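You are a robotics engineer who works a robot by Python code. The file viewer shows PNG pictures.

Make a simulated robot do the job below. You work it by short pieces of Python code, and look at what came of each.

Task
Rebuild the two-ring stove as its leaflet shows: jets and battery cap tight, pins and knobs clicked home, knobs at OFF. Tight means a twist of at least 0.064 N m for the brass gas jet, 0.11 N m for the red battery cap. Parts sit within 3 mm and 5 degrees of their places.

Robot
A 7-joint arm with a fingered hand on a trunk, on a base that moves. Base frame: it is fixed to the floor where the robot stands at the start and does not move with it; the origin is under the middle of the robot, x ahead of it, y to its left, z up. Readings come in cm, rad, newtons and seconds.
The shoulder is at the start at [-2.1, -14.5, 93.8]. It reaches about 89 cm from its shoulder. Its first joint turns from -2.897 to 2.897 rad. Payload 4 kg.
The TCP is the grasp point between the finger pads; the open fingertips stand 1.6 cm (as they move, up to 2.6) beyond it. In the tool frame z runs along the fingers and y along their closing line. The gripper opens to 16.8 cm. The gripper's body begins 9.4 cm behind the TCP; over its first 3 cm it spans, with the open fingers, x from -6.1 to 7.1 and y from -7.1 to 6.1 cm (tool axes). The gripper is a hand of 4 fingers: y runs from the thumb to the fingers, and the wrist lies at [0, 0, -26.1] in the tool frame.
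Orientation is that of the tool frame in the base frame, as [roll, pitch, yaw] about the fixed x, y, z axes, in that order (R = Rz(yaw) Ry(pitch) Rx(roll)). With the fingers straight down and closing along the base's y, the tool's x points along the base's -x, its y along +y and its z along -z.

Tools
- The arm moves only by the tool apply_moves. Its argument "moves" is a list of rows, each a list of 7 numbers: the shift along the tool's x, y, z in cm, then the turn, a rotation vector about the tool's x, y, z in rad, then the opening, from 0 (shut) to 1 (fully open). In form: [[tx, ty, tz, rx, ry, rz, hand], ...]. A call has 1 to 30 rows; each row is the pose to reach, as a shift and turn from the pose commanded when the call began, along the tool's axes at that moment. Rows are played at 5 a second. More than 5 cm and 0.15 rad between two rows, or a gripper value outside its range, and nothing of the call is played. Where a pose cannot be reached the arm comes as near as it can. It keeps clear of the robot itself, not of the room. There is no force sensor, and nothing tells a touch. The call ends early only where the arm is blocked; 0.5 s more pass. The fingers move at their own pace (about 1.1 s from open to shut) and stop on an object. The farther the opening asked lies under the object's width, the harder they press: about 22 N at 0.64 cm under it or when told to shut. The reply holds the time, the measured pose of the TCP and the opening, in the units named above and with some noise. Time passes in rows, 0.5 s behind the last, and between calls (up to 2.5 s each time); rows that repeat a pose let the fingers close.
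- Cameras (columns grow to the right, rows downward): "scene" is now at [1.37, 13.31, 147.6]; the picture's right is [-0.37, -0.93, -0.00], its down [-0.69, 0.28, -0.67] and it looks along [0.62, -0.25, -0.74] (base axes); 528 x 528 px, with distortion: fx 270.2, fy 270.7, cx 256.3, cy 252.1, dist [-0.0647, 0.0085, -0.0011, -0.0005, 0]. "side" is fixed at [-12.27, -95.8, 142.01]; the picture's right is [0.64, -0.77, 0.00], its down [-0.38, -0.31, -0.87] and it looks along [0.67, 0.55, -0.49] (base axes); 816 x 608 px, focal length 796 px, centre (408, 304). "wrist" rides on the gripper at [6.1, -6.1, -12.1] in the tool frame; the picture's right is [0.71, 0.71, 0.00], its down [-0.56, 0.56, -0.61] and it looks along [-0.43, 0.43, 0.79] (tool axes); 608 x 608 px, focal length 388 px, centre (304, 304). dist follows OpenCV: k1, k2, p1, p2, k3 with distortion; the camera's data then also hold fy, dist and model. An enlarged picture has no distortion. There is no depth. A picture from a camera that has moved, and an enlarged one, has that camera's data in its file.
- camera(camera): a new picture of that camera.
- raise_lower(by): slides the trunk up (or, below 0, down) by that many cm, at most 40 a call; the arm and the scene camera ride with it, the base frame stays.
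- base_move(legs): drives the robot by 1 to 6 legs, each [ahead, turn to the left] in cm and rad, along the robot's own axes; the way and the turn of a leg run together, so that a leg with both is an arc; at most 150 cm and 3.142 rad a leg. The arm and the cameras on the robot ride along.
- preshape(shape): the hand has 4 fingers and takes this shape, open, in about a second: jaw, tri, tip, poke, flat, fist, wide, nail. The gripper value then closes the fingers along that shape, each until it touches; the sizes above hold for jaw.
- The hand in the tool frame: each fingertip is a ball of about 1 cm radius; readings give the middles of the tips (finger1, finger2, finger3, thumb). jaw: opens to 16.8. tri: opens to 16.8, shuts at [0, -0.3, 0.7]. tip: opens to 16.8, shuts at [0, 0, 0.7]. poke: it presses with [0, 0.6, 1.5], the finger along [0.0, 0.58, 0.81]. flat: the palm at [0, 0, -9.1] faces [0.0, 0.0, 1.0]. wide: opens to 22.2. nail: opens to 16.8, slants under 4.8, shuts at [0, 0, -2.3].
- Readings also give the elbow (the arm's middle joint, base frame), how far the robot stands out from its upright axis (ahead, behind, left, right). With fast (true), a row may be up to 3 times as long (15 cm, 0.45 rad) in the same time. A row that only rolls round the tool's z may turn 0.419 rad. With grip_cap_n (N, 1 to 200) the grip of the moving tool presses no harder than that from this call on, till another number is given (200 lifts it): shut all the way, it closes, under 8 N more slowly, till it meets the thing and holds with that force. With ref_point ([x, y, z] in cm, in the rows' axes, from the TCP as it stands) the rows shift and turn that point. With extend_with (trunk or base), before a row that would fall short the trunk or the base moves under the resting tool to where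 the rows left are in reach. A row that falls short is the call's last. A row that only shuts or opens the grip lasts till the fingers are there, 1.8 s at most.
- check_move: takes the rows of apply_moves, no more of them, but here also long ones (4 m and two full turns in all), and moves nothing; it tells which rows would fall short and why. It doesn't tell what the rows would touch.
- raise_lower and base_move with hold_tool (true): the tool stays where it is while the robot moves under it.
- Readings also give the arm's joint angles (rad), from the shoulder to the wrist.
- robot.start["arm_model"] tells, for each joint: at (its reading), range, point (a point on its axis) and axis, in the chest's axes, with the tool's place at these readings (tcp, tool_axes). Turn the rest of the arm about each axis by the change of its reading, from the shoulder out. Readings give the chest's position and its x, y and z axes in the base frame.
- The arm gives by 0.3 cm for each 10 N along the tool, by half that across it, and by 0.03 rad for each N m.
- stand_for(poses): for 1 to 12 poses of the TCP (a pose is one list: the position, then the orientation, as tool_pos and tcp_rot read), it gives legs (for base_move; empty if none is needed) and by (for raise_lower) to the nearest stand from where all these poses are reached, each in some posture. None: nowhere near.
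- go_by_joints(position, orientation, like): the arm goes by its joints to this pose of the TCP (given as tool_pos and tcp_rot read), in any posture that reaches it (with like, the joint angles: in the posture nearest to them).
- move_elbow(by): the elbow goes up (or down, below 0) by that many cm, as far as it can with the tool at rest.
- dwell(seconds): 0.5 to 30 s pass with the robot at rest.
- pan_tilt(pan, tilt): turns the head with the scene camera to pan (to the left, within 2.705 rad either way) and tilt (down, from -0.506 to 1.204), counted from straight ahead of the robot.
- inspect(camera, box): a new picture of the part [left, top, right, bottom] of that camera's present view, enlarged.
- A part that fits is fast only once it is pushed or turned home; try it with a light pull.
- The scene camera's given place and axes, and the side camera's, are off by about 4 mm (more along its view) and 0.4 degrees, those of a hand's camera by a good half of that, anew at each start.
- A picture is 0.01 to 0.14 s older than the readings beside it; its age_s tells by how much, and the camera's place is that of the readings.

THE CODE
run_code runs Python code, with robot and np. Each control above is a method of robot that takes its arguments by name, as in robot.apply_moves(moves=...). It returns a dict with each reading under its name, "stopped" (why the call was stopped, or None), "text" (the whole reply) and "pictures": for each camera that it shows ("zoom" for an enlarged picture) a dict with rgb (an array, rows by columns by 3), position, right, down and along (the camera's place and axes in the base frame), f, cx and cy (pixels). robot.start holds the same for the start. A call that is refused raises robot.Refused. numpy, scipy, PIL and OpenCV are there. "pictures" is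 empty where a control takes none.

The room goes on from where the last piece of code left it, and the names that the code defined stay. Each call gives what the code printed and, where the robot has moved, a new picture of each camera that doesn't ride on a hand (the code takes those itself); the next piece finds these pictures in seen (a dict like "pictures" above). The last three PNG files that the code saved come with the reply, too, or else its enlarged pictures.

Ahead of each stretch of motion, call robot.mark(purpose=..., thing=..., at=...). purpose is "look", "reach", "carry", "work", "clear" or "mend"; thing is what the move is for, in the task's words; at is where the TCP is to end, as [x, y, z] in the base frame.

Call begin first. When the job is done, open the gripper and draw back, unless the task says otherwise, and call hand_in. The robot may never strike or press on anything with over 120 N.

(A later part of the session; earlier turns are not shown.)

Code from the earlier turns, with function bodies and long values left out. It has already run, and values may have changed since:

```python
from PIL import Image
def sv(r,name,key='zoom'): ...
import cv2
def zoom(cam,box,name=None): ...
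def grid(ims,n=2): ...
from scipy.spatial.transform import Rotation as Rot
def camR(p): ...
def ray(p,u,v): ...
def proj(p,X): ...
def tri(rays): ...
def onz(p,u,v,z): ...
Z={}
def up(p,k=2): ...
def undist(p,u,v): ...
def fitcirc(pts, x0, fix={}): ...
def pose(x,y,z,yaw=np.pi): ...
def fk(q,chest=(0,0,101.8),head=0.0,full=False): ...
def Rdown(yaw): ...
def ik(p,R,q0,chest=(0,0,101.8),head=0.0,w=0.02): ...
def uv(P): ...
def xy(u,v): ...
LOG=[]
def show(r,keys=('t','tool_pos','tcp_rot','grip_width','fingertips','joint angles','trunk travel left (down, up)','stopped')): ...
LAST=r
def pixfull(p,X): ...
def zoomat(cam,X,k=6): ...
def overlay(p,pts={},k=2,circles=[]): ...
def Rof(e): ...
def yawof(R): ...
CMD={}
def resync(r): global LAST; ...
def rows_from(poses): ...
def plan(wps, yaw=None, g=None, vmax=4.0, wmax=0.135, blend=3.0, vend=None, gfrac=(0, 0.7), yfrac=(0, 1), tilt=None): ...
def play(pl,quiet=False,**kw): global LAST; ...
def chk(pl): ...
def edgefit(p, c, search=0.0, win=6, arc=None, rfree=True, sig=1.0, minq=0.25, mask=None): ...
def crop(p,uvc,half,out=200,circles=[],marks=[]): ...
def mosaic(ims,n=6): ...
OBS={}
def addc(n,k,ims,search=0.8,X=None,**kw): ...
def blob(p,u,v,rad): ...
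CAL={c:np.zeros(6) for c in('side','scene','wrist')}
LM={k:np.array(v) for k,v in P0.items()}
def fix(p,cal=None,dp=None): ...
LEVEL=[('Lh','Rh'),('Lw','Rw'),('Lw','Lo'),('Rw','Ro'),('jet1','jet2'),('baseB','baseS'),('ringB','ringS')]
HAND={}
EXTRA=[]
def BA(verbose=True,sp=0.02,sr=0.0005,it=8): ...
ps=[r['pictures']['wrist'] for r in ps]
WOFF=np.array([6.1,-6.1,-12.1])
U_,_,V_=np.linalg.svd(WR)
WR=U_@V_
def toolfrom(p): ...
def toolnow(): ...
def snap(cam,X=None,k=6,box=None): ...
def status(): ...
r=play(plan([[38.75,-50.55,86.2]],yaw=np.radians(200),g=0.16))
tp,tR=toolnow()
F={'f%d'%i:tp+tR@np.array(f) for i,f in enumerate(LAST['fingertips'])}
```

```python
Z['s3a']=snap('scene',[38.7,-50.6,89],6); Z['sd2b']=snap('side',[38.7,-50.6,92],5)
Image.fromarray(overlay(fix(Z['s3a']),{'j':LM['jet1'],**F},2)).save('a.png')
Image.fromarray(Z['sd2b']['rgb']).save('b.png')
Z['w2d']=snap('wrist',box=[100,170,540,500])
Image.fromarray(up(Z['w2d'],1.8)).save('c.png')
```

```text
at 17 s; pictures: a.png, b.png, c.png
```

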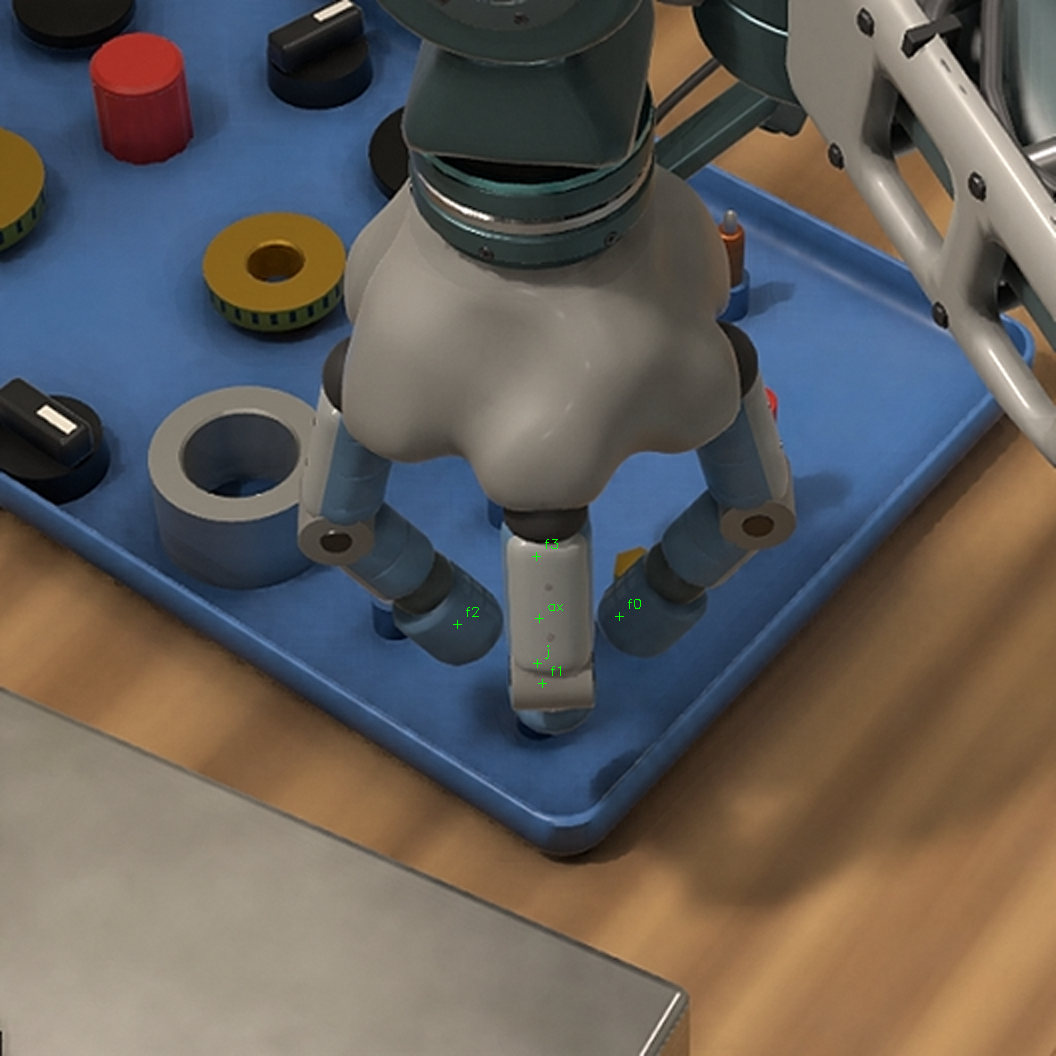

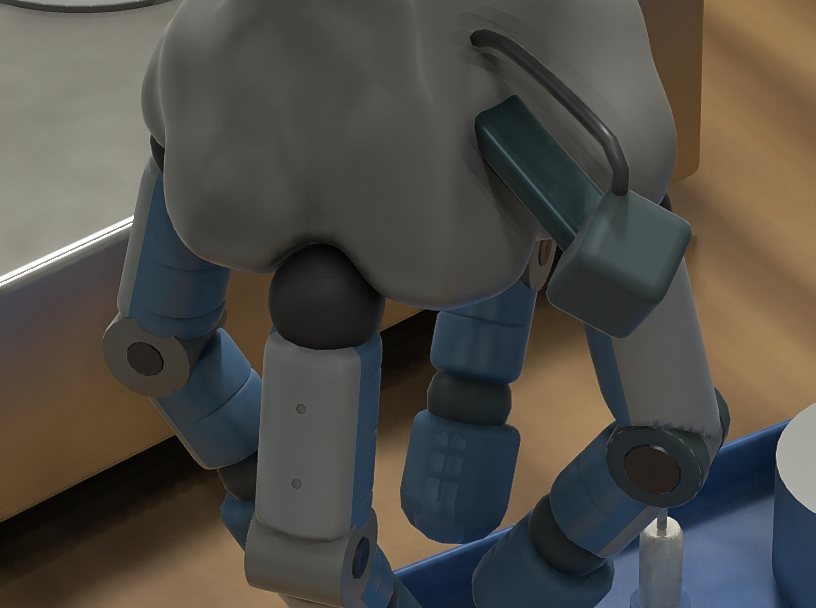

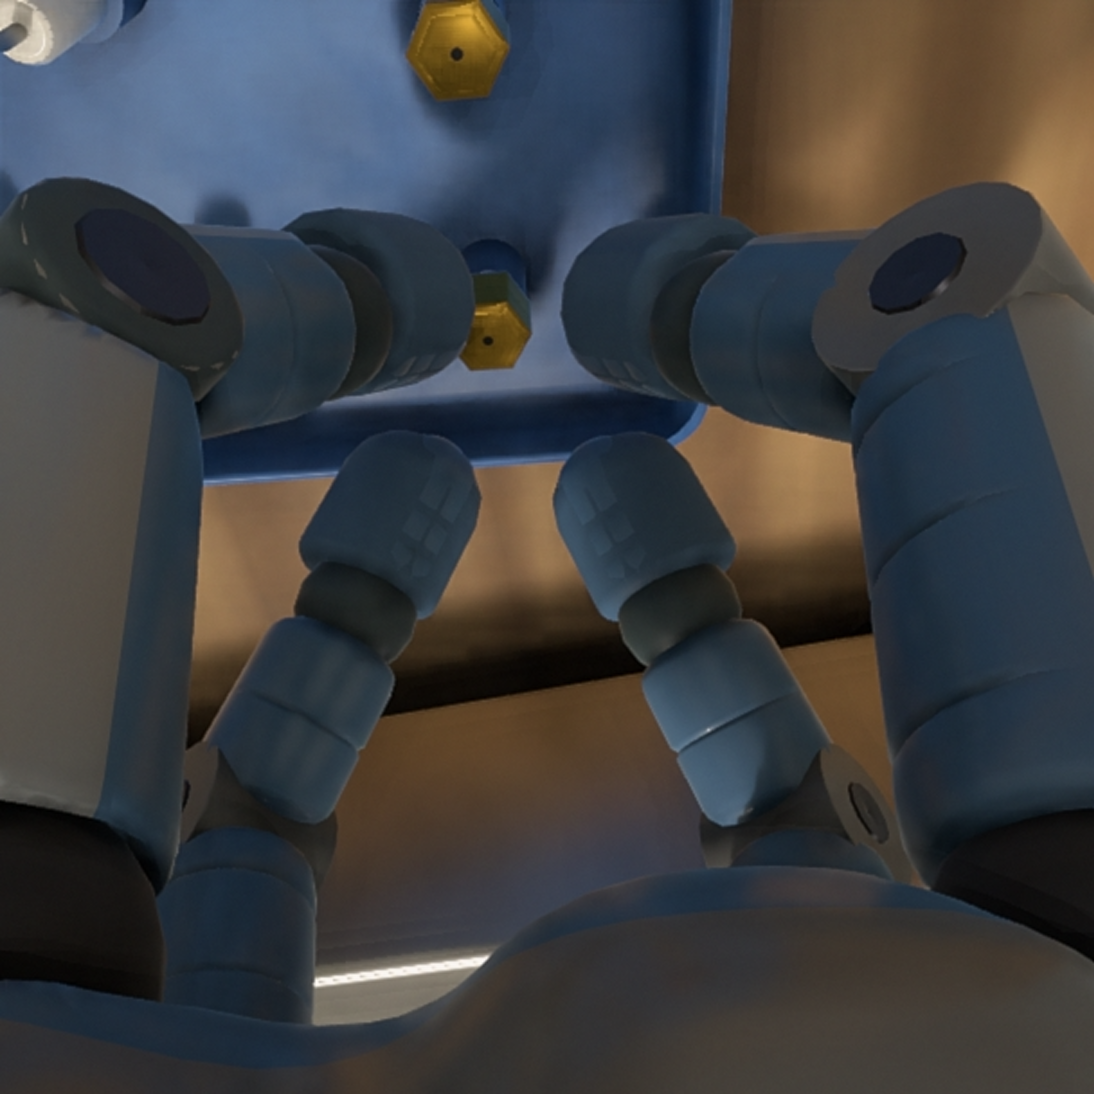

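```python
def tg(p): return 'T'+str(np.round(p['tp'],2).tolist())
for n in ('w0_R','w1a','w1b'): Z[n]['tp'],Z[n]['tR']=toolfrom(Z[n])
def small(w): return np.array([[1,-w[2],w[1]],[w[2],1,-w[0]],[-w[1],w[0],1]])
TE={}
def BA(verbose=True,sp=0.08,sr=0.0015,it=6):
    ks=sorted({k for n,k in OBS}); pics=sorted({n for n,k in OBS})
    gs=sorted({Z[n].get('grp',n) for n in pics if Z[n]['cam']=='scene'}|{tg(Z[n]) for n,k in OBS if Z[n]['cam']=='wrist' or k in HAND})
    x=np.r_[CAL['side'],CAL['scene'],CAL['wrist'],CAL['st0'],np.concatenate([HAND[k] if k in HAND else LM[k] for k in ks]),np.zeros(6*len(gs))]
    def un(x): return {'side':x[:6],'scene':x[6:12],'wrist':x[12:18],'st0':x[18:21]},dict(zip(ks,x[21:21+3*len(ks)].reshape(-1,3))),dict(zip(gs,x[21+3*len(ks):].reshape(-1,6)))
    RR={n:camR(Z[n]) for n in pics}; TG={n:tg(Z[n]) for n in pics if 'tp' in Z[n]}
    def res(x):
        cal,L,D=un(x); out=[]; cc={}; Re={c:Rot.from_rotvec(cal[c][3:]).as_matrix() for c in('side','scene','wrist')}
        for n in pics:
            p=Z[n]; R=RR[n]; e=cal[p['cam']]; pos=p['position']+R.T@e[:3]; R=Re[p['cam']]@R
            if p['cam']=='scene':
                if p.get('stand',1)==0: s=cal['st0']; pos=pos+[s[0],s[1],0]; R=R@small([0,0,-s[2]])
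                d=D[p.get('grp',n)]; pos=pos+d[:3]; R=small(d[3:])@R
            if p['cam']=='wrist':
                d=D[TG[n]]; S=small(d[3:]); pos=p['tp']+d[:3]+S@(pos-p['tp']); R=R@S.T
            cc[n]=(pos,R)
        for (n,k),(q,s) in OBS.items():
            p=Z[n]; X=L[k]
            if k in HAND: d=D[TG[n]]; X=p['tp']+d[:3]+small(d[3:])@p['tR']@X
            c=cc[n][1]@(X-cc[n][0]); out+=[(p['cx']+p['f']*c[0]/c[2]-q[0])/s,(p['cy']+p['f']*c[1]/c[2]-q[1])/s]
        for c,f in(('side',1),('scene',1),('wrist',0.6)): out+=list(cal[c]/(f*np.array([.3,.3,.5,.005,.005,.005])))
        out+=list(cal['st0']/[0.3,0.3,0.004])
        for a,b in LEVEL:
            if a in L and b in L: out.append((L[a][2]-L[b][2])/0.01)
        for f in EXTRA: out+=list(f(L))
        for k in ks: out+=list((L[k]-(HAND[k] if k in HAND else LM[k]))/20)
        for n in gs: out+=list(D[n]/np.array([sp]*3+[sr]*3))
        return np.array(out)
    m=2*len(OBS)
    for i in range(it):
        f=res(x)
        if i<2: J=np.stack([(res(x+np.eye(1,len(x),j)[0]*1e-6)-f)/1e-6 for j in range(len(x))],1)
        w=np.ones(len(f))
        if i>0: w[:m]=1/np.sqrt(np.maximum(1,np.abs(f[:m])/2))
        x=x-np.linalg.lstsq(J*w[:,None],f*w,rcond=None)[0]
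    f=res(x); cal,L,D=un(x); CAL.update(cal); sd=np.sqrt(np.diag(np.linalg.inv(J.T@J))); TE.clear(); TE.update(D)
    for i,k in enumerate(ks):
        (HAND if k in HAND else LM)[k]=L[k]
        if verbose is True or (verbose and k in verbose): print(k,L[k],'+-',np.round(sd[21+3*i:24+3*i],2))
    if verbose:
        for c in CAL: print(c,np.round(CAL[c],4).tolist())
    rr=f[:m].reshape(-1,2); print('rms',np.sqrt((rr**2).mean()),[(k,np.round(a,1).tolist()) for k,a in zip(OBS,rr) if np.abs(a).max()>2.5],'cost',(f**2).sum())
    return D
OBS[('w2a','jet1')]=(blob(Z['w2a'],273,294,10),0.7)
q=proj(fix(Z['w2b']),LM['jet2']); OBS[('w2b','jet2')]=(blob(Z['w2b'],q[0]-13,q[1]-20,12),0.7); print(OBS[('w2b','jet2')],q)
HAND.update({'d0m':np.array([5.3,-1.1,-3.]),'d0p':np.array([5.3,1.1,-3.]),'d3p':np.array([1.1,-5.3,-3.]),'d1p':np.array([1.1,5.3,-3.]),'d2p':np.array([-5.3,1.1,-3.])})
for n,k,q,s in [('w2d','d0m',np.array([917,273])/1.8,1.5),('sd2','d0m',(344,300),2),('sd2b','d0m',(362,556),2),('s3a','d0p',(379,262.5),0.7),
  ('w2d','d3p',np.array([143,266])/1.8,2),('sd2','d3p',(689.5,193.5),1.5),('sd2b','d3p',(652,468),1.5),
  ('w2d','d1p',np.array([868,811])/1.8,1.5),('sd2','d1p',(86,62),1.5),('sd2b','d1p',(145,358),1.5),('s3a','d2p',(168,270.5),0.7)]:
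    OBS[(n,k)]=(np.array(q,float),s)
def sym(L):
    r=[L['d0m'][0],L['d0p'][0],-L['d3p'][1],L['d1p'][1],-L['d2p'][0]]; d=[-L['d0m'][1],L['d0p'][1],L['d3p'][0],L['d1p'][0],L['d2p'][1]]; h=[L[k][2] for k in('d0m','d0p','d3p','d1p','d2p')]
    return np.r_[(r-np.mean(r))/0.04,(d-np.mean(d))/np.array([.03,.03,.08,.03,.03]),(h-np.mean(h))/0.02]
EXTRA[:]=[sym]
ims=[]; addc('w2c','baseB',ims) if False else None
D=BA(); print({k:np.round(v,3).tolist() for k,v in D.items()})
```

```text
(array([269.894, 285.783]), 0.7) [285.251 308.099]
Lh [54.253 -6.928 90.216] +- [0.13 0.15 0.19]
Lo [ 56.457 -10.068  90.414] +- [0.13 0.15 0.19]
Lw [57.392 -4.714 90.415] +- [0.14 0.16 0.19]
Rh [ 50.326 -29.544  90.216] +- [0.09 0.09 0.19]
Ro [ 52.53  -32.683  90.415] +- [0.1  0.09 0.19]
Rsp [ 36.591 -27.167  89.854] +- [0.09 0.1  0.19]
Rw [ 53.464 -27.33   90.415] +- [0.1  0.1  0.19]
baseB [ 50.325 -55.378  83.823] +- [0.09 0.08 0.21]
baseS [ 46.648 -62.237  83.823] +- [0.08 0.08 0.21]
d0m [ 5.707 -1.058 -4.318] +- [0.04 0.03 0.18]
d0p [ 5.696  1.063 -4.314] +- [0.04 0.05 0.19]
d1p [ 1.059  5.703 -4.314] +- [0.04 0.04 0.18]
d2p [-5.694  1.061 -4.315] +- [0.04 0.05 0.19]
d3p [ 1.092 -5.698 -4.311] +- [0.05 0.03 0.18]
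jet1 [ 39.179 -50.732  83.351] +- [0.07 0.07 0.2 ]
jet2 [ 37.573 -55.236  83.351] +- [0.07 0.07 0.2 ]
ringB [ 64.877 -65.22   82.22 ] +- [0.13 0.1  0.22]
ringS [ 53.222 -64.923  82.219] +- [0.1  0.09 0.22]
tube [ 38.531 -15.865  92.109] +- [0.1  0.12 0.19]
side [-0.0301, -0.2591, -0.0997, -0.003, -0.0001, 0.0003]
scene [-0.4377, -0.3281, 0.4947, -0.0025, 0.0005, -0.0017]
wrist [-0.2103, -0.054, 0.3062, 0.0001, -0.0039, 0.003]
st0 [-0.0764, -0.0774, -0.0002]
rms 0.21883070700159638 [] cost 20.629655592020743
{'T[38.7, -50.66, 86.26]': [-0.019, 0.014, 0.01, 0.0, -0.0, 0.0], 'T[38.7, -51.2, 92.09]': [0.031, -0.046, -0.017, 0.0, -0.0, -0.001], 'T[9.82, -45.19, 113.34]': [-0.056, 0.048, -0.016, 0.0, 0.001, 0.001], 'sc0': [-0.005, -0.006, -0.003, -0.0, -0.0, 0.0], 'sc1': [0.017, -0.002, 0.011, -0.0, 0.0, -0.0], 'sc2': [0.022, -0.019, -0.002, 0.0, 0.0, -0.0], 'scene(np.float64(17.81), np.float64(4.32), np.float64(156.45))': [0.006, 0.006, 0.001, 0.0, 0.0, 0.0]}
at 17 s; pictures: none, as the robot has not moved
```

```python
def balls(p,tips,k=1,im=None,r=1.0):
    pf=fix(p); im=overlay(pf,LM,k) if im is None else im
    for f in tips:
        X=p['tp']+p['tR']@np.array(f); d=X-pf['position']; d/=np.linalg.norm(d); a=np.cross(d,[0,0,1]);a/=np.linalg.norm(a);b=np.cross(d,a)
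        th=np.linspace(0,2*np.pi,41); q=proj(pf,X+r*(np.outer(np.cos(th),a)+np.outer(np.sin(th),b)))*k-0.5
        for c in q: cv2.circle(im,(int(round(c[0])),int(round(c[1]))),1,(255,0,255),-1)
    return im
Image.fromarray(np.hstack([balls(Z['sd2'],LAST['fingertips']),balls(Z['w2d'],LAST['fingertips'])])).save('a.png')
# jet and holder heights from the side picture
p=fix(Z['sa0']); j=LM['jet1']; dirn=(p['position']-j)[:2]; dirn/=np.linalg.norm(dirn)
def zat(p,u,v,XY):
    o,d=ray(p,u,v); t=np.dot(np.array(XY)-o[:2],d[:2])/np.dot(d[:2],d[:2]); return o[2]+t*d[2]
print('hex front edge',zat(p,119,412,j[:2]+0.75*dirn),zat(p,119,461,j[:2]+0.75*dirn),'floor',zat(p,119,514,j[:2]+0.68*dirn))
```

```text
hex front edge 83.20253075246387 82.02247893455682 floor 80.66468759857705
at 17 s; pictures: a.png
```

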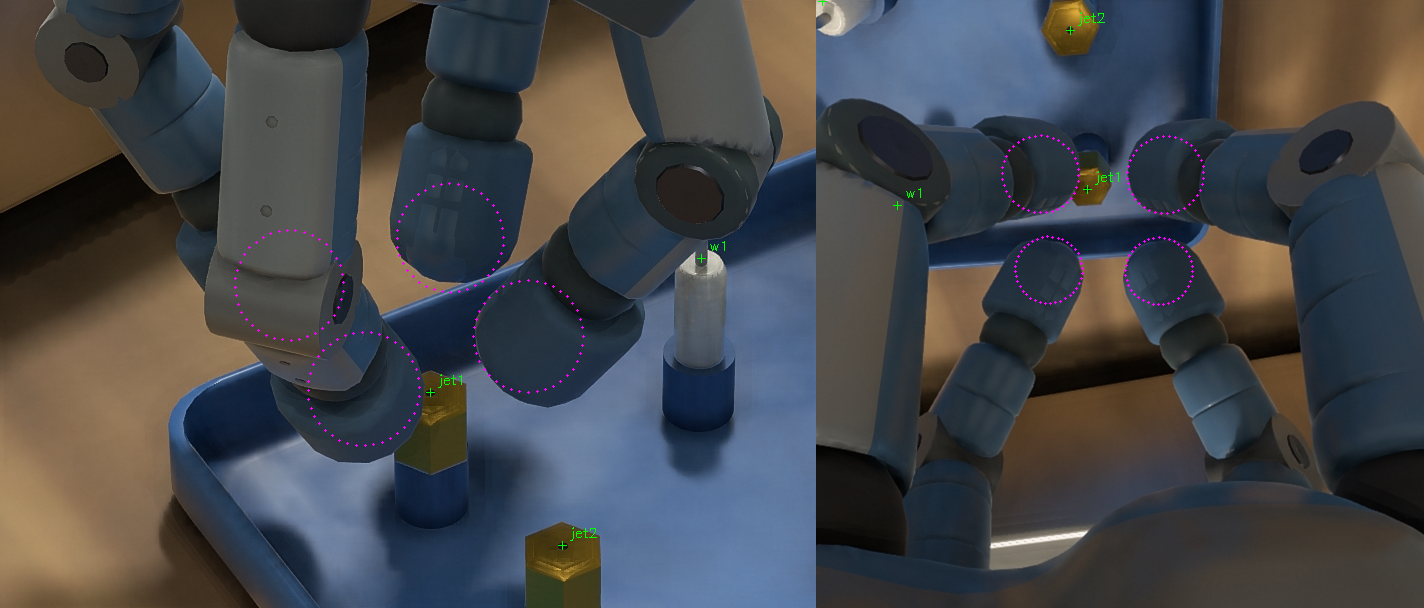

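```python
j=LM['jet1']
robot.mark(purpose='reach',thing='brass gas jet',at=[39.2,-50.7,83.6])
r=play(plan([[j[0]+0.03,j[1]+0.05,85.3],[j[0]+0.03,j[1]+0.05,83.56]],vmax=0.9,blend=0.6)); print(r['fingertips']); status()
Z['w3']=snap('wrist',LM['jet1'],4); Z['sd3']=snap('side',[39.2,-50.7,84],6)
Image.fromarray(np.hstack([balls(Z['sd3'],LAST['fingertips']),balls(Z['w3'],LAST['fingertips'])])).save('a.png')
```

```text
t 19.8 pos [39.28, -50.74, 83.61] err [ 0.07 -0.06  0.05] rerr [-0.002  0.003  0.004] w 2.66 q [1.744, -1.948, 1.45, 0.272, 0.026, 1.419, -2.621] trunk 0.1 pics []
[[2.26, 0.02, 0.71], [0.03, 2.35, 0.68], [-2.32, 0.04, 0.75], [-0.04, -2.31, 0.68]]
tool(cam) [ 39.232 -50.708  83.531] err [ 0.02 -0.03 -0.03] rerr [-0.002  0.004  0.004]
at 20 s; pictures: scene, side, a.png
```

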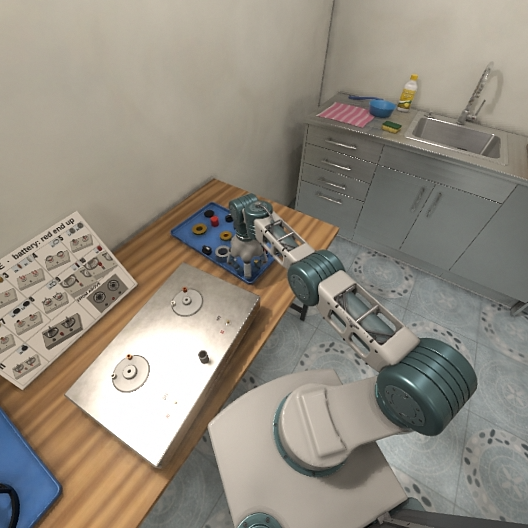

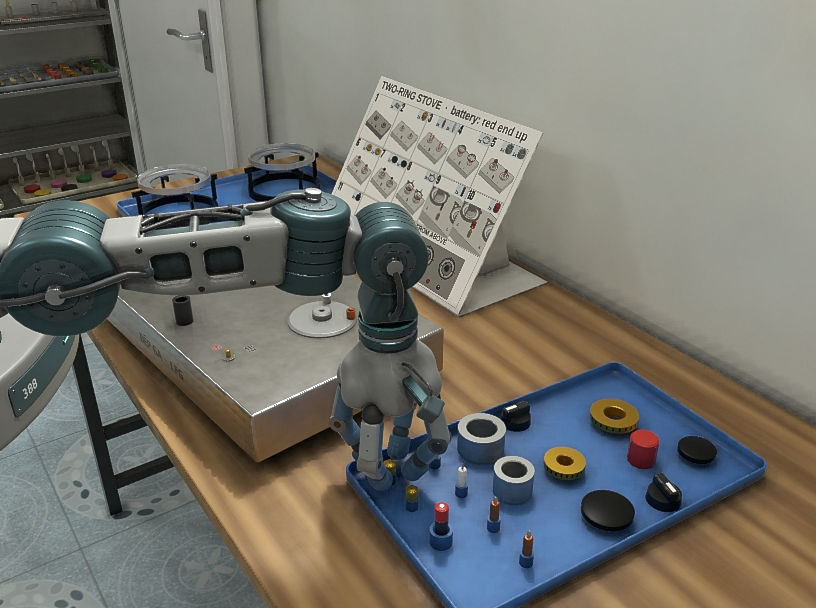

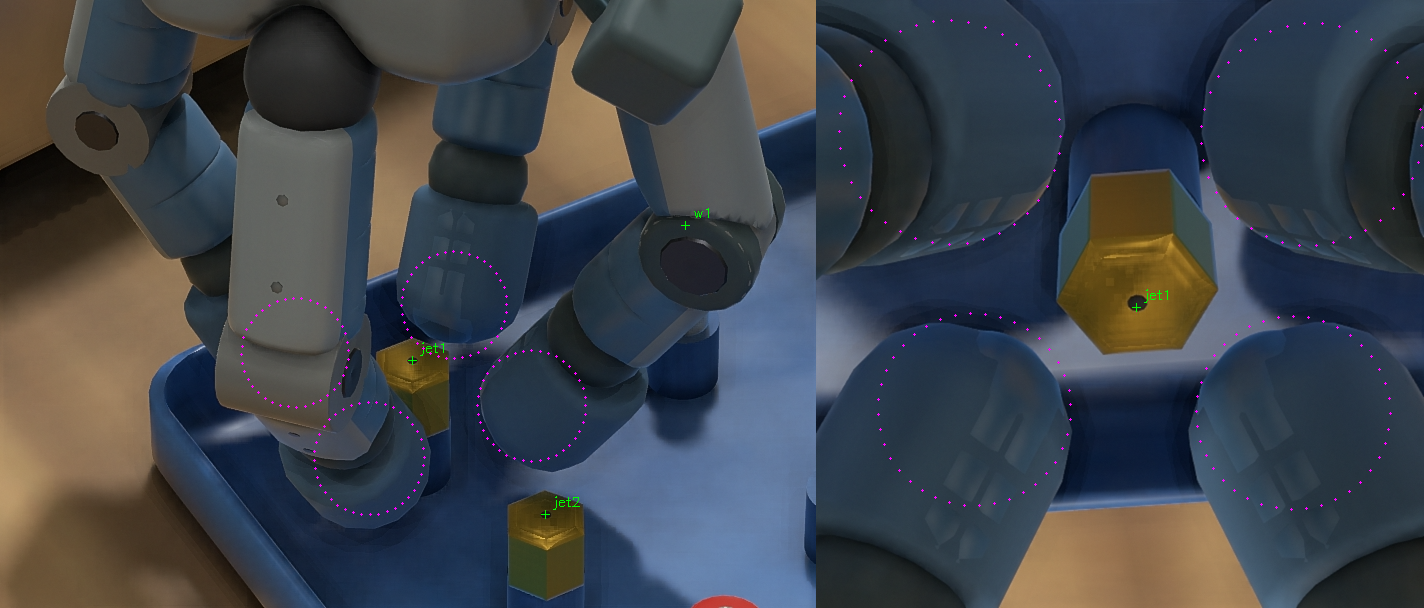

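```python
def grip(g,cap=None,n=1):
    kw={} if cap is None else {'grip_cap_n':cap}
    r=play(([(CMD['p'],CMD['R'],g)]*n,CMD['yaw']),**kw); print('tips',r['fingertips']); return r
OBS[('w3','jet1')]=(blob(Z['w3'],321,302,9),0.7)
r=grip(0,12); print([k for k in r]); status()
Z['w4']=snap('wrist',LM['jet1'],4)
robot.mark(purpose='carry',thing='brass gas jet',at=[39.2,-50.7,88])
r=play(plan([CMD['p']+[0,0,4.5]],vmax=1.2)); print(r['fingertips']); status()
tp,tR=toolnow()
Z['w5']=snap('wrist',tp+[0,0,-0.3],4); Z['sd5']=snap('side',tp+[0,0,-1],6)
Image.fromarray(np.hstack([Z['sd5']['rgb'],Z['w4']['rgb'],Z['w5']['rgb']])).save('a.png')
```

```text
t 21.3 pos [39.28, -50.74, 83.6] err [ 0.07 -0.06  0.04] rerr [-0.004  0.002  0.004] w 1.03 q [1.745, -1.95, 1.452, 0.272, 0.028, 1.419, -2.623] trunk 0.1 pics []
tips [[1.48, -0.01, 0.59], [0.06, 1.48, 0.65], [-1.38, 0.04, 0.62], [-0.1, -1.23, 0.58]]
['stopped', 'text', 't', 'tool_pos', 'tcp_rot', 'grip_width', 'shape', 'fingertips', 'joint angles', 'elbow', "joints allow a turn about the tool's z of", 'trunk travel left (down, up)', 'robot x, y, heading', 'stands out', 'chest position', 'chest axes', 'head pan, tilt', 'pictures']
tool(cam) [ 39.237 -50.708  83.536] err [ 0.03 -0.03 -0.02] rerr [-0.003  0.004  0.004]
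t 23.0 pos [39.19, -50.79, 88.1] err [-0.02 -0.11  0.04] rerr [-0.004  0.002  0.004] w 1.03 q [1.716, -1.923, 1.257, 0.428, 0.035, 1.457, -2.627] trunk 0.1 pics []
[[1.48, -0.01, 0.59], [0.06, 1.48, 0.65], [-1.38, 0.04, 0.62], [-0.1, -1.23, 0.58]]
tool(cam) [ 39.309 -50.786  88.301] err [ 0.1  -0.1   0.24] rerr [-0.003  0.002  0.005]
at 23 s; pictures: scene, side
```

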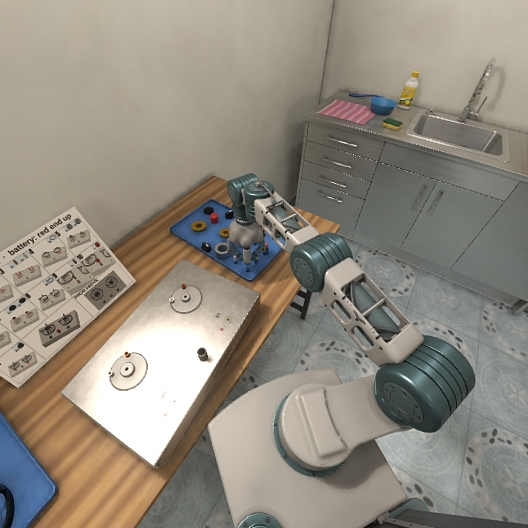

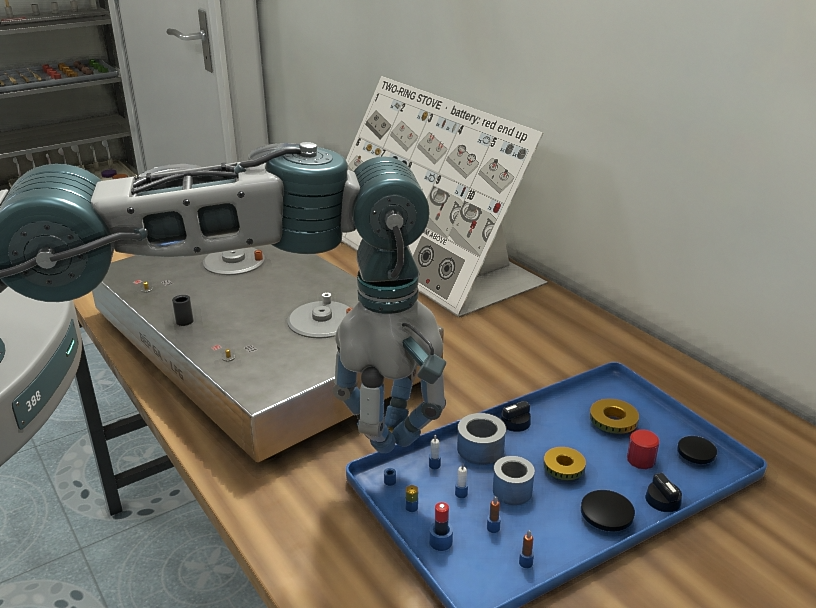

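View /workdir/runs/start0/a.png

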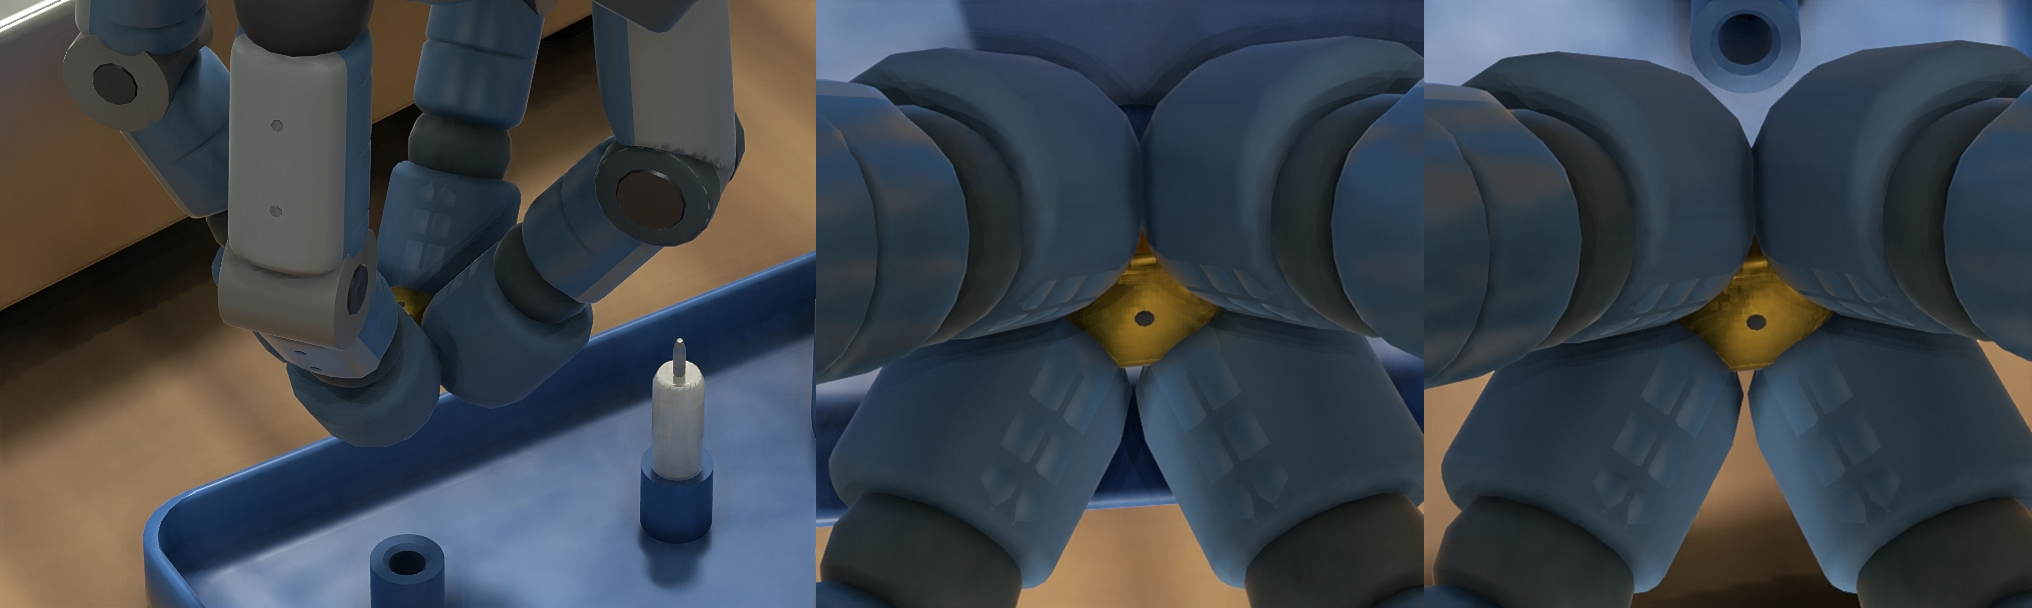

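```python
print(LAST['text']); status(); print(seen['scene']['position'])
```

```text
t: 23.0
tool_pos: [39.19, -50.79, 88.1]
tcp_rot: [-3.139, -0.003, -2.789]
grip_width: 1.03
shape: jaw
fingertips: [[1.48, -0.01, 0.59], [0.06, 1.48, 0.65], [-1.38, 0.04, 0.62], [-0.1, -1.23, 0.58]]
joint angles: [1.716, -1.923, 1.257, 0.428, 0.035, 1.457, -2.627]
elbow: [17.05, -32.51, 114.05]
joints allow a turn about the tool's z of: [6.283, -1.745]
trunk travel left (down, up): [-58.9, 0.1]
robot x, y, heading: [6.31, -3.3, -0.876]
stands out: [63.8, 25.5, 26.7, 26.7]
chest position: [6.77, -3.12, 109.17]
chest axes: [[0.6403, -0.7681, -0.0001], [0.7681, 0.6403, 0.0], [0.0001, -0.0001, 1.0]]
head pan, tilt: [-0.384, 0.838]
tool(cam) [ 39.309 -50.786  88.301] err [ 0.1  -0.1   0.24] rerr [-0.003  0.002  0.005]
[ 17.82   4.32 155.04]
at 23 s; pictures: none, as the robot has not moved
```

```python
def intool(p,u,v):
    o,d=ray(fix(p),u,v); return p['tR'].T@(o-p['tp']),p['tR'].T@d
def atz(r,z): o,d=r; return o+d*(z-o[2])/d[2]
q3=OBS[('w3','jet1')][0]; q4=blob(Z['w4'],328,318,8); q5=blob(Z['w5'],332,322,8)
for n,q in(('w3',q3),('w4',q4),('w5',q5)): print(n,q,[atz(intool(Z[n],*q),z) for z in(0.0,0.1,0.2)])
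p=Z['sd5']; pf=fix(p)
for nm,(tp,tR) in(('cam',(p['tp'],p['tR'])),('read',(np.array(LAST['tool_pos']),Rof(LAST['tcp_rot'])))):
    print(nm,[proj(pf,tp+tR@HAND[k]) for k in('d1p','d3p','d0m')],proj(pf,tp+tR@atz(intool(Z['w5'],*q5),0.1)))
print('seen d1p (115,84) d3p (650,200) d0m (357,293) hole (401,304)')
h=LM['Rh']
robot.mark(purpose='carry',thing='brass gas jet',at=[50.3,-29.5,93.6])
r=play(plan([[39.3,-50.5,96.5],[h[0],h[1],96.5],[h[0],h[1],93.6]],yaw=np.radians(182),blend=5)); print(r['fingertips'],r['chest position']); status()
```

```text
w3 [321.217 302.862] [array([ 0.183, -0.125,  0.   ]), array([ 0.135, -0.074,  0.1  ]), array([ 0.087, -0.023,  0.2  ])]
w4 [328.628 318.51 ] [array([0.108, 0.051, 0.   ]), array([0.059, 0.104, 0.1  ]), array([0.011, 0.156, 0.2  ])]
w5 [332.411 322.327] [array([0.108, 0.048, 0.   ]), array([0.059, 0.101, 0.1  ]), array([0.011, 0.153, 0.2  ])]
cam [array([85.314, 65.579]), array([698.732, 195.051]), array([347.459, 298.654])] [403.969 295.289]
read [array([81.197, 77.902]), array([693.984, 207.866]), array([342.39 , 311.783])] [399.957 307.408]
seen d1p (115,84) d3p (650,200) d0m (357,293) hole (401,304)
t 25.7 pos [50.19, -29.51, 93.65] err [-0.14  0.03  0.05] rerr [ 0.002 -0.003  0.006] w 1.0 q [1.424, -2.115, 0.895, 0.901, -0.007, 1.344, -1.789] trunk 1.4 pics []
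[[1.48, -0.01, 0.59], [0.06, 1.48, 0.65], [-1.38, 0.04, 0.62], [-0.04, -1.3, 0.58]] [6.63, -3.24, 108.92]
tool(cam) [ 50.079 -29.49   93.619] err [-0.25  0.05  0.02] rerr [ 0.002 -0.003  0.005]
at 26 s; pictures: scene, side
```

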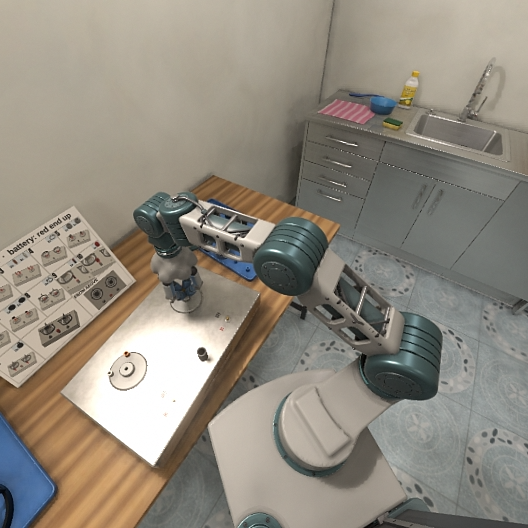

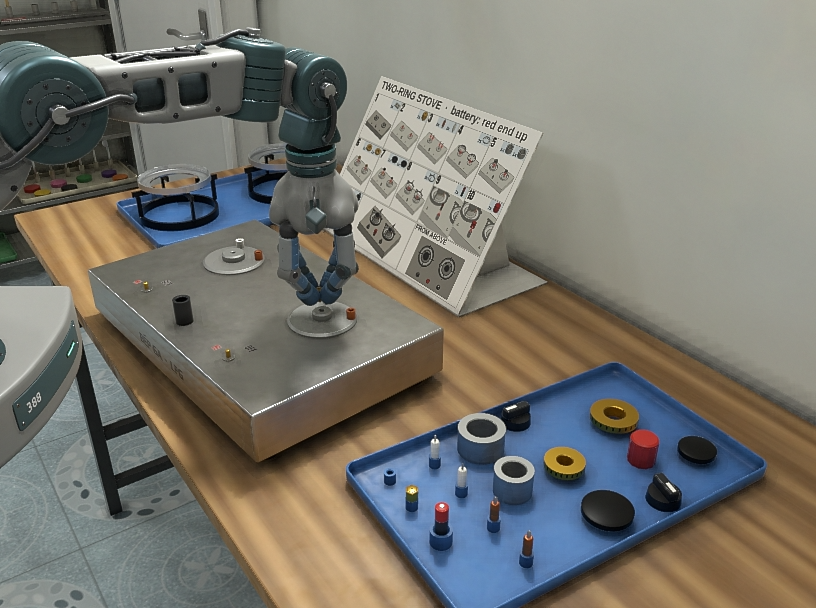

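```python
tp,tR=status()
Z['w6']=snap('wrist',box=[204,140,404,340]); Z['sd6']=snap('side',tp+[0,0,-0.5],7)
Image.fromarray(np.hstack([balls(Z['sd6'],[]),balls(Z['w6'],[])])).save('a.png')
```

```text
tool(cam) [ 50.079 -29.49   93.619] err [-0.25  0.05  0.02] rerr [ 0.002 -0.003  0.005]
at 26 s; pictures: a.png
```

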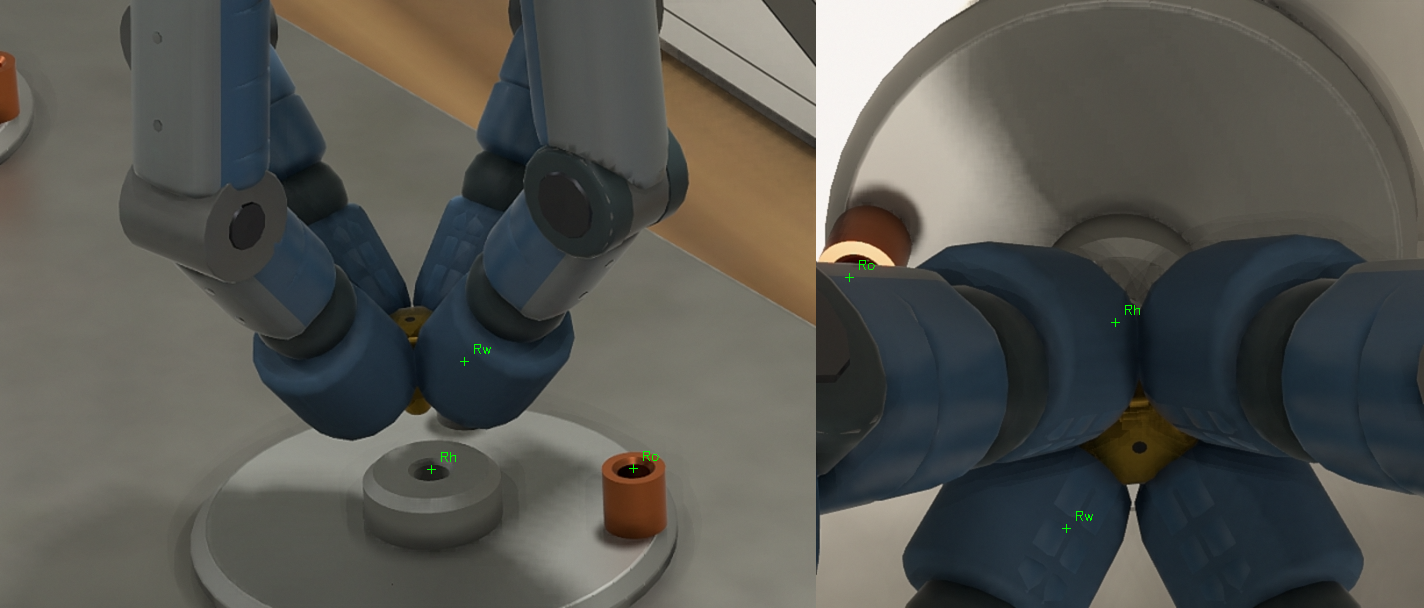

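```python
p=Z['sd6']; pf=fix(p)
q6=blob(Z['w6'],323,447,6); s6=blob(p,410,319,4); print(q6,s6)
for nm,(tp,tR) in(('cam',(p['tp'],p['tR'])),('read',(np.array(LAST['tool_pos']),Rof(LAST['tcp_rot'])))):
    print(nm,[proj(pf,tp+tR@atz(intool(Z['w6'],*q6),z)) for z in (0,0.1,0.2)])
print([atz(intool(Z['w6'],*q6),z) for z in (0,0.1,0.2)])
for t,c,y,r in LOG:
    ch=np.array(r['chest axes']).T; pp,RR=fk(r['joint angles'],(0,0,0)); pp=ch@pp+r['chest position']; print(t,'fk-read',np.round(pp-r['tool_pos'],2),'read-cmd',np.round(r['tool_pos']-c,2),r['chest position'])
Image.fromarray(np.hstack([crop(p,(417,390),100,700,marks=[s6]),crop(Z['sd5'],(401,304),40,700)])).save('a.png')
```

```text
[323.681 447.469] [409.971 319.27 ]
cam [array([405.344, 315.575]), array([405.364, 318.515]), array([405.384, 321.449])]
read [array([410.332, 312.242]), array([410.344, 315.186]), array([410.356, 318.123])]
[array([0.104, 0.019, 0.   ]), array([0.055, 0.071, 0.1  ]), array([0.007, 0.123, 0.2  ])]
16.2 fk-read [ 0.02  0.13 -0.04] read-cmd [ 0.14 -0.1  -0.04] [6.7, -3.08, 110.55]
17.4 fk-read [ 0.06  0.15 -0.04] read-cmd [-0.06 -0.1  -0.02] [6.7, -3.07, 110.55]
19.8 fk-read [ 0.07 -0.01 -0.06] read-cmd [ 0.07 -0.06  0.05] [6.77, -3.19, 110.81]
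21.3 fk-read [ 0.03  0.07 -0.16] read-cmd [ 0.07 -0.06  0.04] [6.77, -3.18, 110.81]
23.0 fk-read [ 0.11  0.05 -0.04] read-cmd [-0.02 -0.11  0.04] [6.77, -3.12, 109.17]
25.7 fk-read [-0.16 -0.09 -0.11] read-cmd [-0.14  0.03  0.05] [6.63, -3.24, 108.92]
at 26 s; pictures: a.png
```

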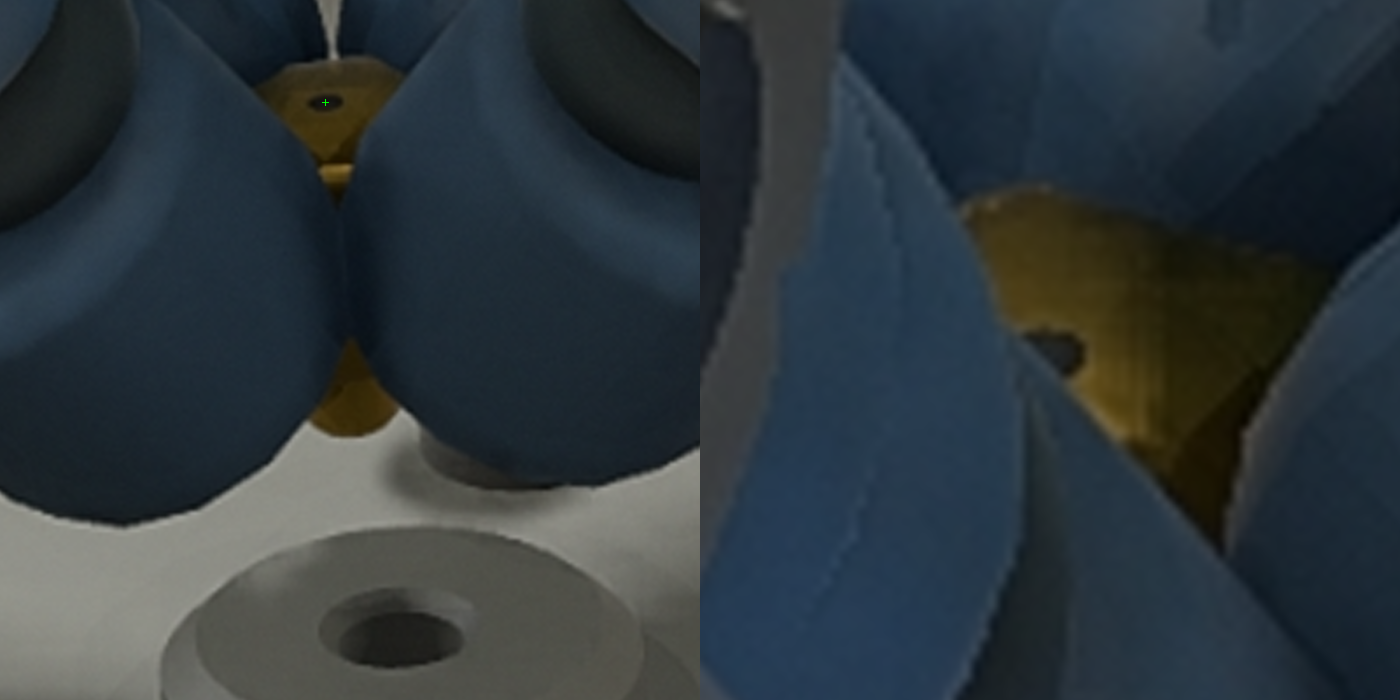

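```python
def logat(tp):
    i=int(np.argmin([np.linalg.norm(np.array(r['tool_pos'])-tp)+1e-4*(-k) for k,(t,c,y,r) in enumerate(LOG)])); return LOG[i][3]
HAND['j1h']=np.array([0.05,0.1,0.1]); OBS[('w5','j1h')]=(q5,0.7); OBS[('w6','j1h')]=(q6,1.5); OBS[('sd6','j1h')]=(s6,0.7); OBS[('sd5','j1h')]=(np.array([400.5,304.3]),1.0)
# plate under the right burner and the emptied holder as further landmarks
ims=[]
c,q,e,f=edgefit(fix(Z['sb1']),[*LM['Rh'][:2],LM['Rh'][2]-1.0,4.2],search=0.3,win=6,arc=np.radians([150,320])); print(c,e,f)
for zz in (-0.9,-1.0,-1.1,-1.2): print(zz,edgefit(fix(Z['sb1']),[*LM['Rh'][:2],LM['Rh'][2]+zz,4.2],search=0.2,win=4)[0])
ims.append(crop(Z['sb1'],q,300,400,circles=[]))
Z0={n:dict(Z[n]) for n in Z}; CAL0={k:v.copy() for k,v in CAL.items()}
print('cam poses'); D=BA(verbose=['Rh','jet1','j1h'],sp=0.03); print({k:np.round(v[:3],2).tolist() for k,v in D.items() if k[0]=='T'})
RD={'w1a':0,'w1b':0,'w2a':1,'w2b':1,'w2d':1,'sd2':1,'sd2b':1,'s3a':1,'w3':2,'w5':4,'sd5':4,'w6':5,'sd6':5}
def useread(n,r):
    p=Z[n]; p['tp']=np.array(r['tool_pos'],float); p['tR']=Rof(r['tcp_rot'])
    if p['cam']=='wrist':
        p['position']=p['tp']+p['tR']@WOFF; p['right'],p['down'],p['along']=WR@p['tR'].T
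for n,i in RD.items(): useread(n,LOG[i][3])
print('read poses'); D=BA(verbose=['Rh','jet1','j1h'],sp=0.03); print({k:np.round(v[:3],2).tolist() for k,v in D.items() if k[0]=='T'})
```

```text
[ 50.255 -29.648  89.216   4.228] 0.403953865995924 0.6375
-0.9 [ 50.215 -29.662  89.316   4.246]
-1.0 [ 50.334 -29.538  89.216   4.254]
-1.1 [ 50.451 -29.413  89.116   4.262]
-1.2 [ 50.568 -29.288  89.016   4.27 ]
cam poses
Rh [ 50.226 -29.539  90.242] +- [0.06 0.06 0.18]
j1h [-0.08   0.242  0.303] +- [0.05 0.05 0.19]
jet1 [ 39.177 -50.71   83.408] +- [0.04 0.04 0.19]
side [0.1423, -0.3188, 0.1319, -0.0025, 0.0025, 0.0021]
scene [-0.3596, -0.2398, 0.73, -0.0037, 0.0016, 0.0005]
wrist [-0.2262, 0.0151, 0.3287, -0.0014, -0.005, 0.0048]
st0 [-0.1993, -0.1755, -0.0001]
rms 0.2836022062149655 [] cost 39.609157332670335
{'T[38.7, -50.66, 86.26]': [-0.03, 0.02, 0.01], 'T[38.7, -51.2, 92.09]': [0.02, -0.03, -0.02], 'T[39.23, -50.71, 83.53]': [0.01, 0.03, 0.02], 'T[39.31, -50.79, 88.3]': [-0.03, -0.02, -0.04], 'T[50.08, -29.49, 93.62]': [0.03, -0.01, 0.03], 'T[9.82, -45.19, 113.34]': [-0.01, 0.01, -0.01]}
read poses
Rh [ 50.404 -29.455  90.121] +- [0.06 0.06 0.18]
j1h [0.016 0.137 0.203] +- [0.05 0.05 0.19]
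jet1 [ 39.211 -50.704  83.224] +- [0.04 0.04 0.19]
side [-0.0661, -0.1629, -0.2796, -0.0037, -0.0006, 0.0001]
scene [-0.444, -0.316, 0.2731, -0.0019, 0.0009, -0.0023]
wrist [-0.2293, -0.0597, 0.2853, -0.0002, -0.005, 0.0038]
st0 [-0.0403, 0.0466, 0.0001]
rms 0.2668870282485239 [] cost 32.24851712134908
{'T[38.69, -50.65, 86.18]': [0.01, 0.03, 0.0], 'T[38.74, -51.2, 91.96]': [0.01, -0.02, 0.02], 'T[39.19, -50.79, 88.1]': [0.03, -0.0, 0.02], 'T[39.28, -50.74, 83.61]': [-0.04, -0.01, -0.01], 'T[50.19, -29.51, 93.65]': [-0.01, -0.01, -0.03], 'T[9.82, -45.19, 113.34]': [-0.02, 0.01, -0.0]}
at 26 s; pictures: none, as the robot has not moved
```

```python
def snap(cam,X=None,k=6,box=None):
    if X is not None: p=zoomat(cam,X,k)
    elif box is not None: p=zoom(cam,box)
    else: p=robot.camera(camera=cam)['pictures'][cam]
    p=dict(p); p['cam']=cam; p['grp']=cam+str(np.round(p['position'],2).tolist())
    p['tp']=np.array(LAST['tool_pos'],float); p['tR']=Rof(LAST['tcp_rot'])
    if cam=='wrist':
        p['tpc'],p['tRc']=toolfrom(p); p['position']=p['tp']+p['tR']@WOFF; p['right'],p['down'],p['along']=WR@p['tR'].T
    return p
Z['w6b']=snap('wrist',box=[190,120,420,260])
ims=[]
LM['Rp']=LM['Rh']-[0,0,1.0]; LM['Lp']=LM['Lh']-[0,0,1.0]
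for n,k,arc in [('w6b','Rp',np.radians([140,300])),('sb1','Rp',np.radians([150,320])),('sb0','Lp',np.radians([150,320])),('sc_R','Rp',None),('sc_L','Lp',None),('s2_R','Rp',None),('s2_L','Lp',None)]:
    c,q,e,f=edgefit(fix(Z[n]),[*LM[k],4.25],search=0,win=7 if n[0]=='w' else 3,arc=arc,rfree=True); print(n,c,e,f)
    sc=np.linalg.norm(proj(fix(Z[n]),c[:3]+np.array(Z[n]['right'])*c[3])-q); ims.append(crop(fix(Z[n]),q,sc*1.2,400,circles=[c],marks=[q]))
Image.fromarray(mosaic(ims,4)).save('a.png')
```

```text
w6b [ 50.374 -29.473  89.121   4.26 ] 0.5245220387577221 0.65
sb1 [ 50.381 -29.464  89.121   4.249] 0.1250601332890367 0.7125
sb0 [54.335 -6.793 89.122  4.244] 0.23587256913636173 0.65
sc_R [ 50.316 -29.348  89.121   4.3  ] 0.23380498906175468 0.8666666666666667
sc_L [54.284 -6.705 89.122  4.279] 0.23025411303384646 0.8916666666666667
s2_R [ 50.369 -29.413  89.121   4.297] 0.2406038999114356 0.8833333333333333
s2_L [54.313 -6.747 89.122  4.288] 0.236817592239651 0.8083333333333333
at 26 s; pictures: a.png
```

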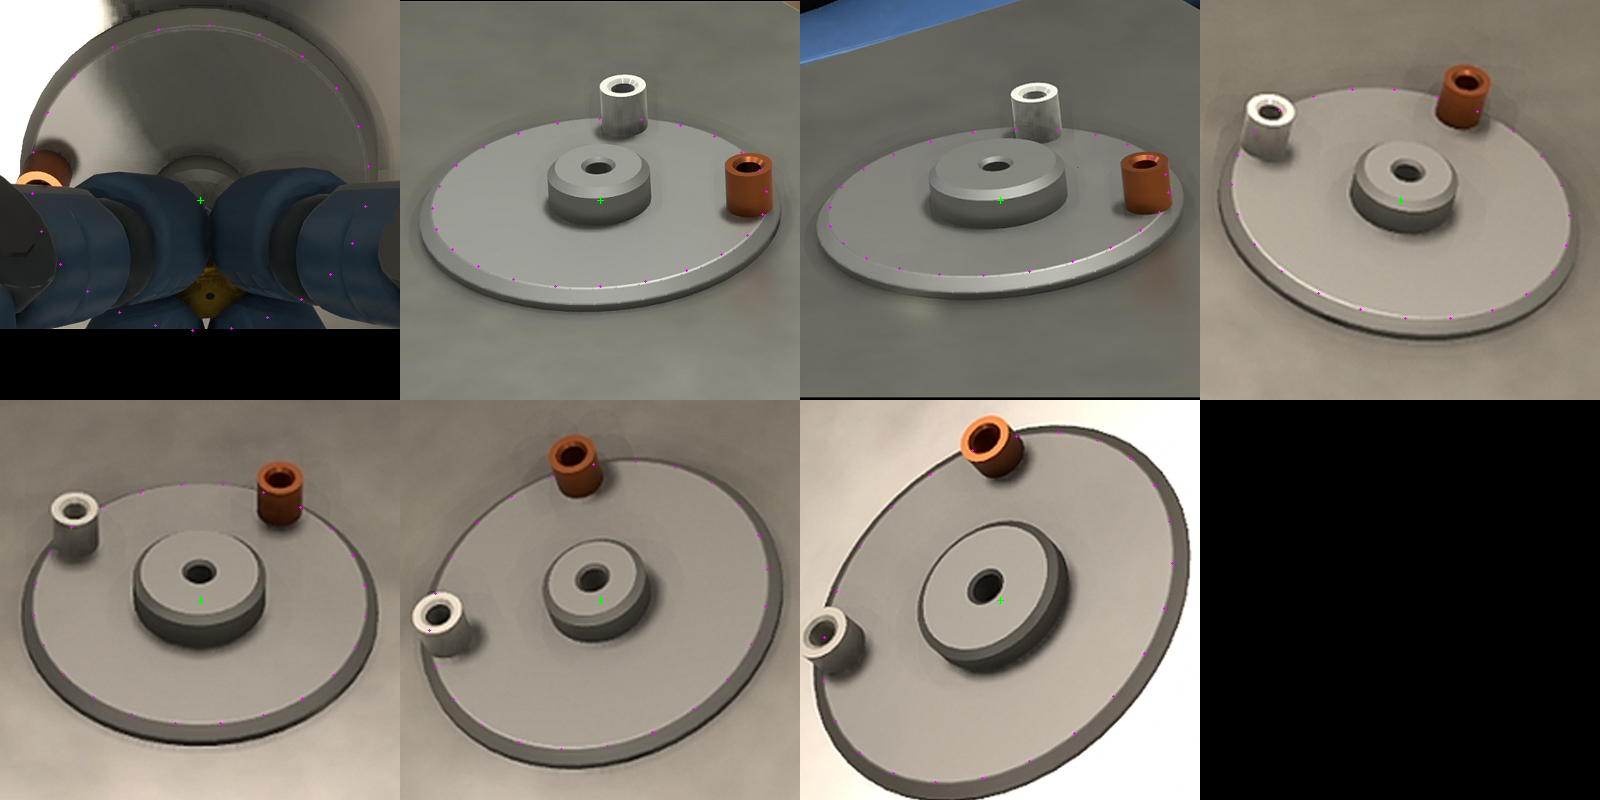

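```python
LM['Rh'][:2]=[50.39,-29.465]
def held(off): return np.array(LAST['tool_pos'])+Rof(LAST['tcp_rot'])@off
def tcpfor(X,off,yaw): return np.array(X,float)-Rdown(yaw)@off
def rerr(): return np.array(LAST['tool_pos'])-CMD['p']
OFF=HAND['j1h'].copy(); H=LM['Rh']; y=np.radians(240)
robot.mark(purpose='carry',thing='brass gas jet',at=[50.3,-29.5,92.5])
r=play(plan([tcpfor(H+[0.1,-0.02,2.0+0.2],OFF,y)],yaw=y,vmax=1.0)); print('jet top - hole',held(OFF)-H,r['fingertips']); status()
```

```text
t 28.2 pos [50.66, -29.47, 92.64] err [0.04 0.07 0.12] rerr [-0.001  0.002  0.003] w 1.01 q [1.36, -2.065, 0.881, 0.96, 0.002, 1.3, -2.794] trunk 1.4 pics []
jet top - hole [0.142 0.049 2.316] [[1.48, -0.01, 0.59], [0.06, 1.43, 0.58], [-1.38, 0.04, 0.62], [-0.04, -1.3, 0.58]]
tool(cam) [ 50.593 -29.596  92.711] err [-0.02 -0.06  0.19] rerr [0.001 0.002 0.004]
at 28 s; pictures: scene, side
```

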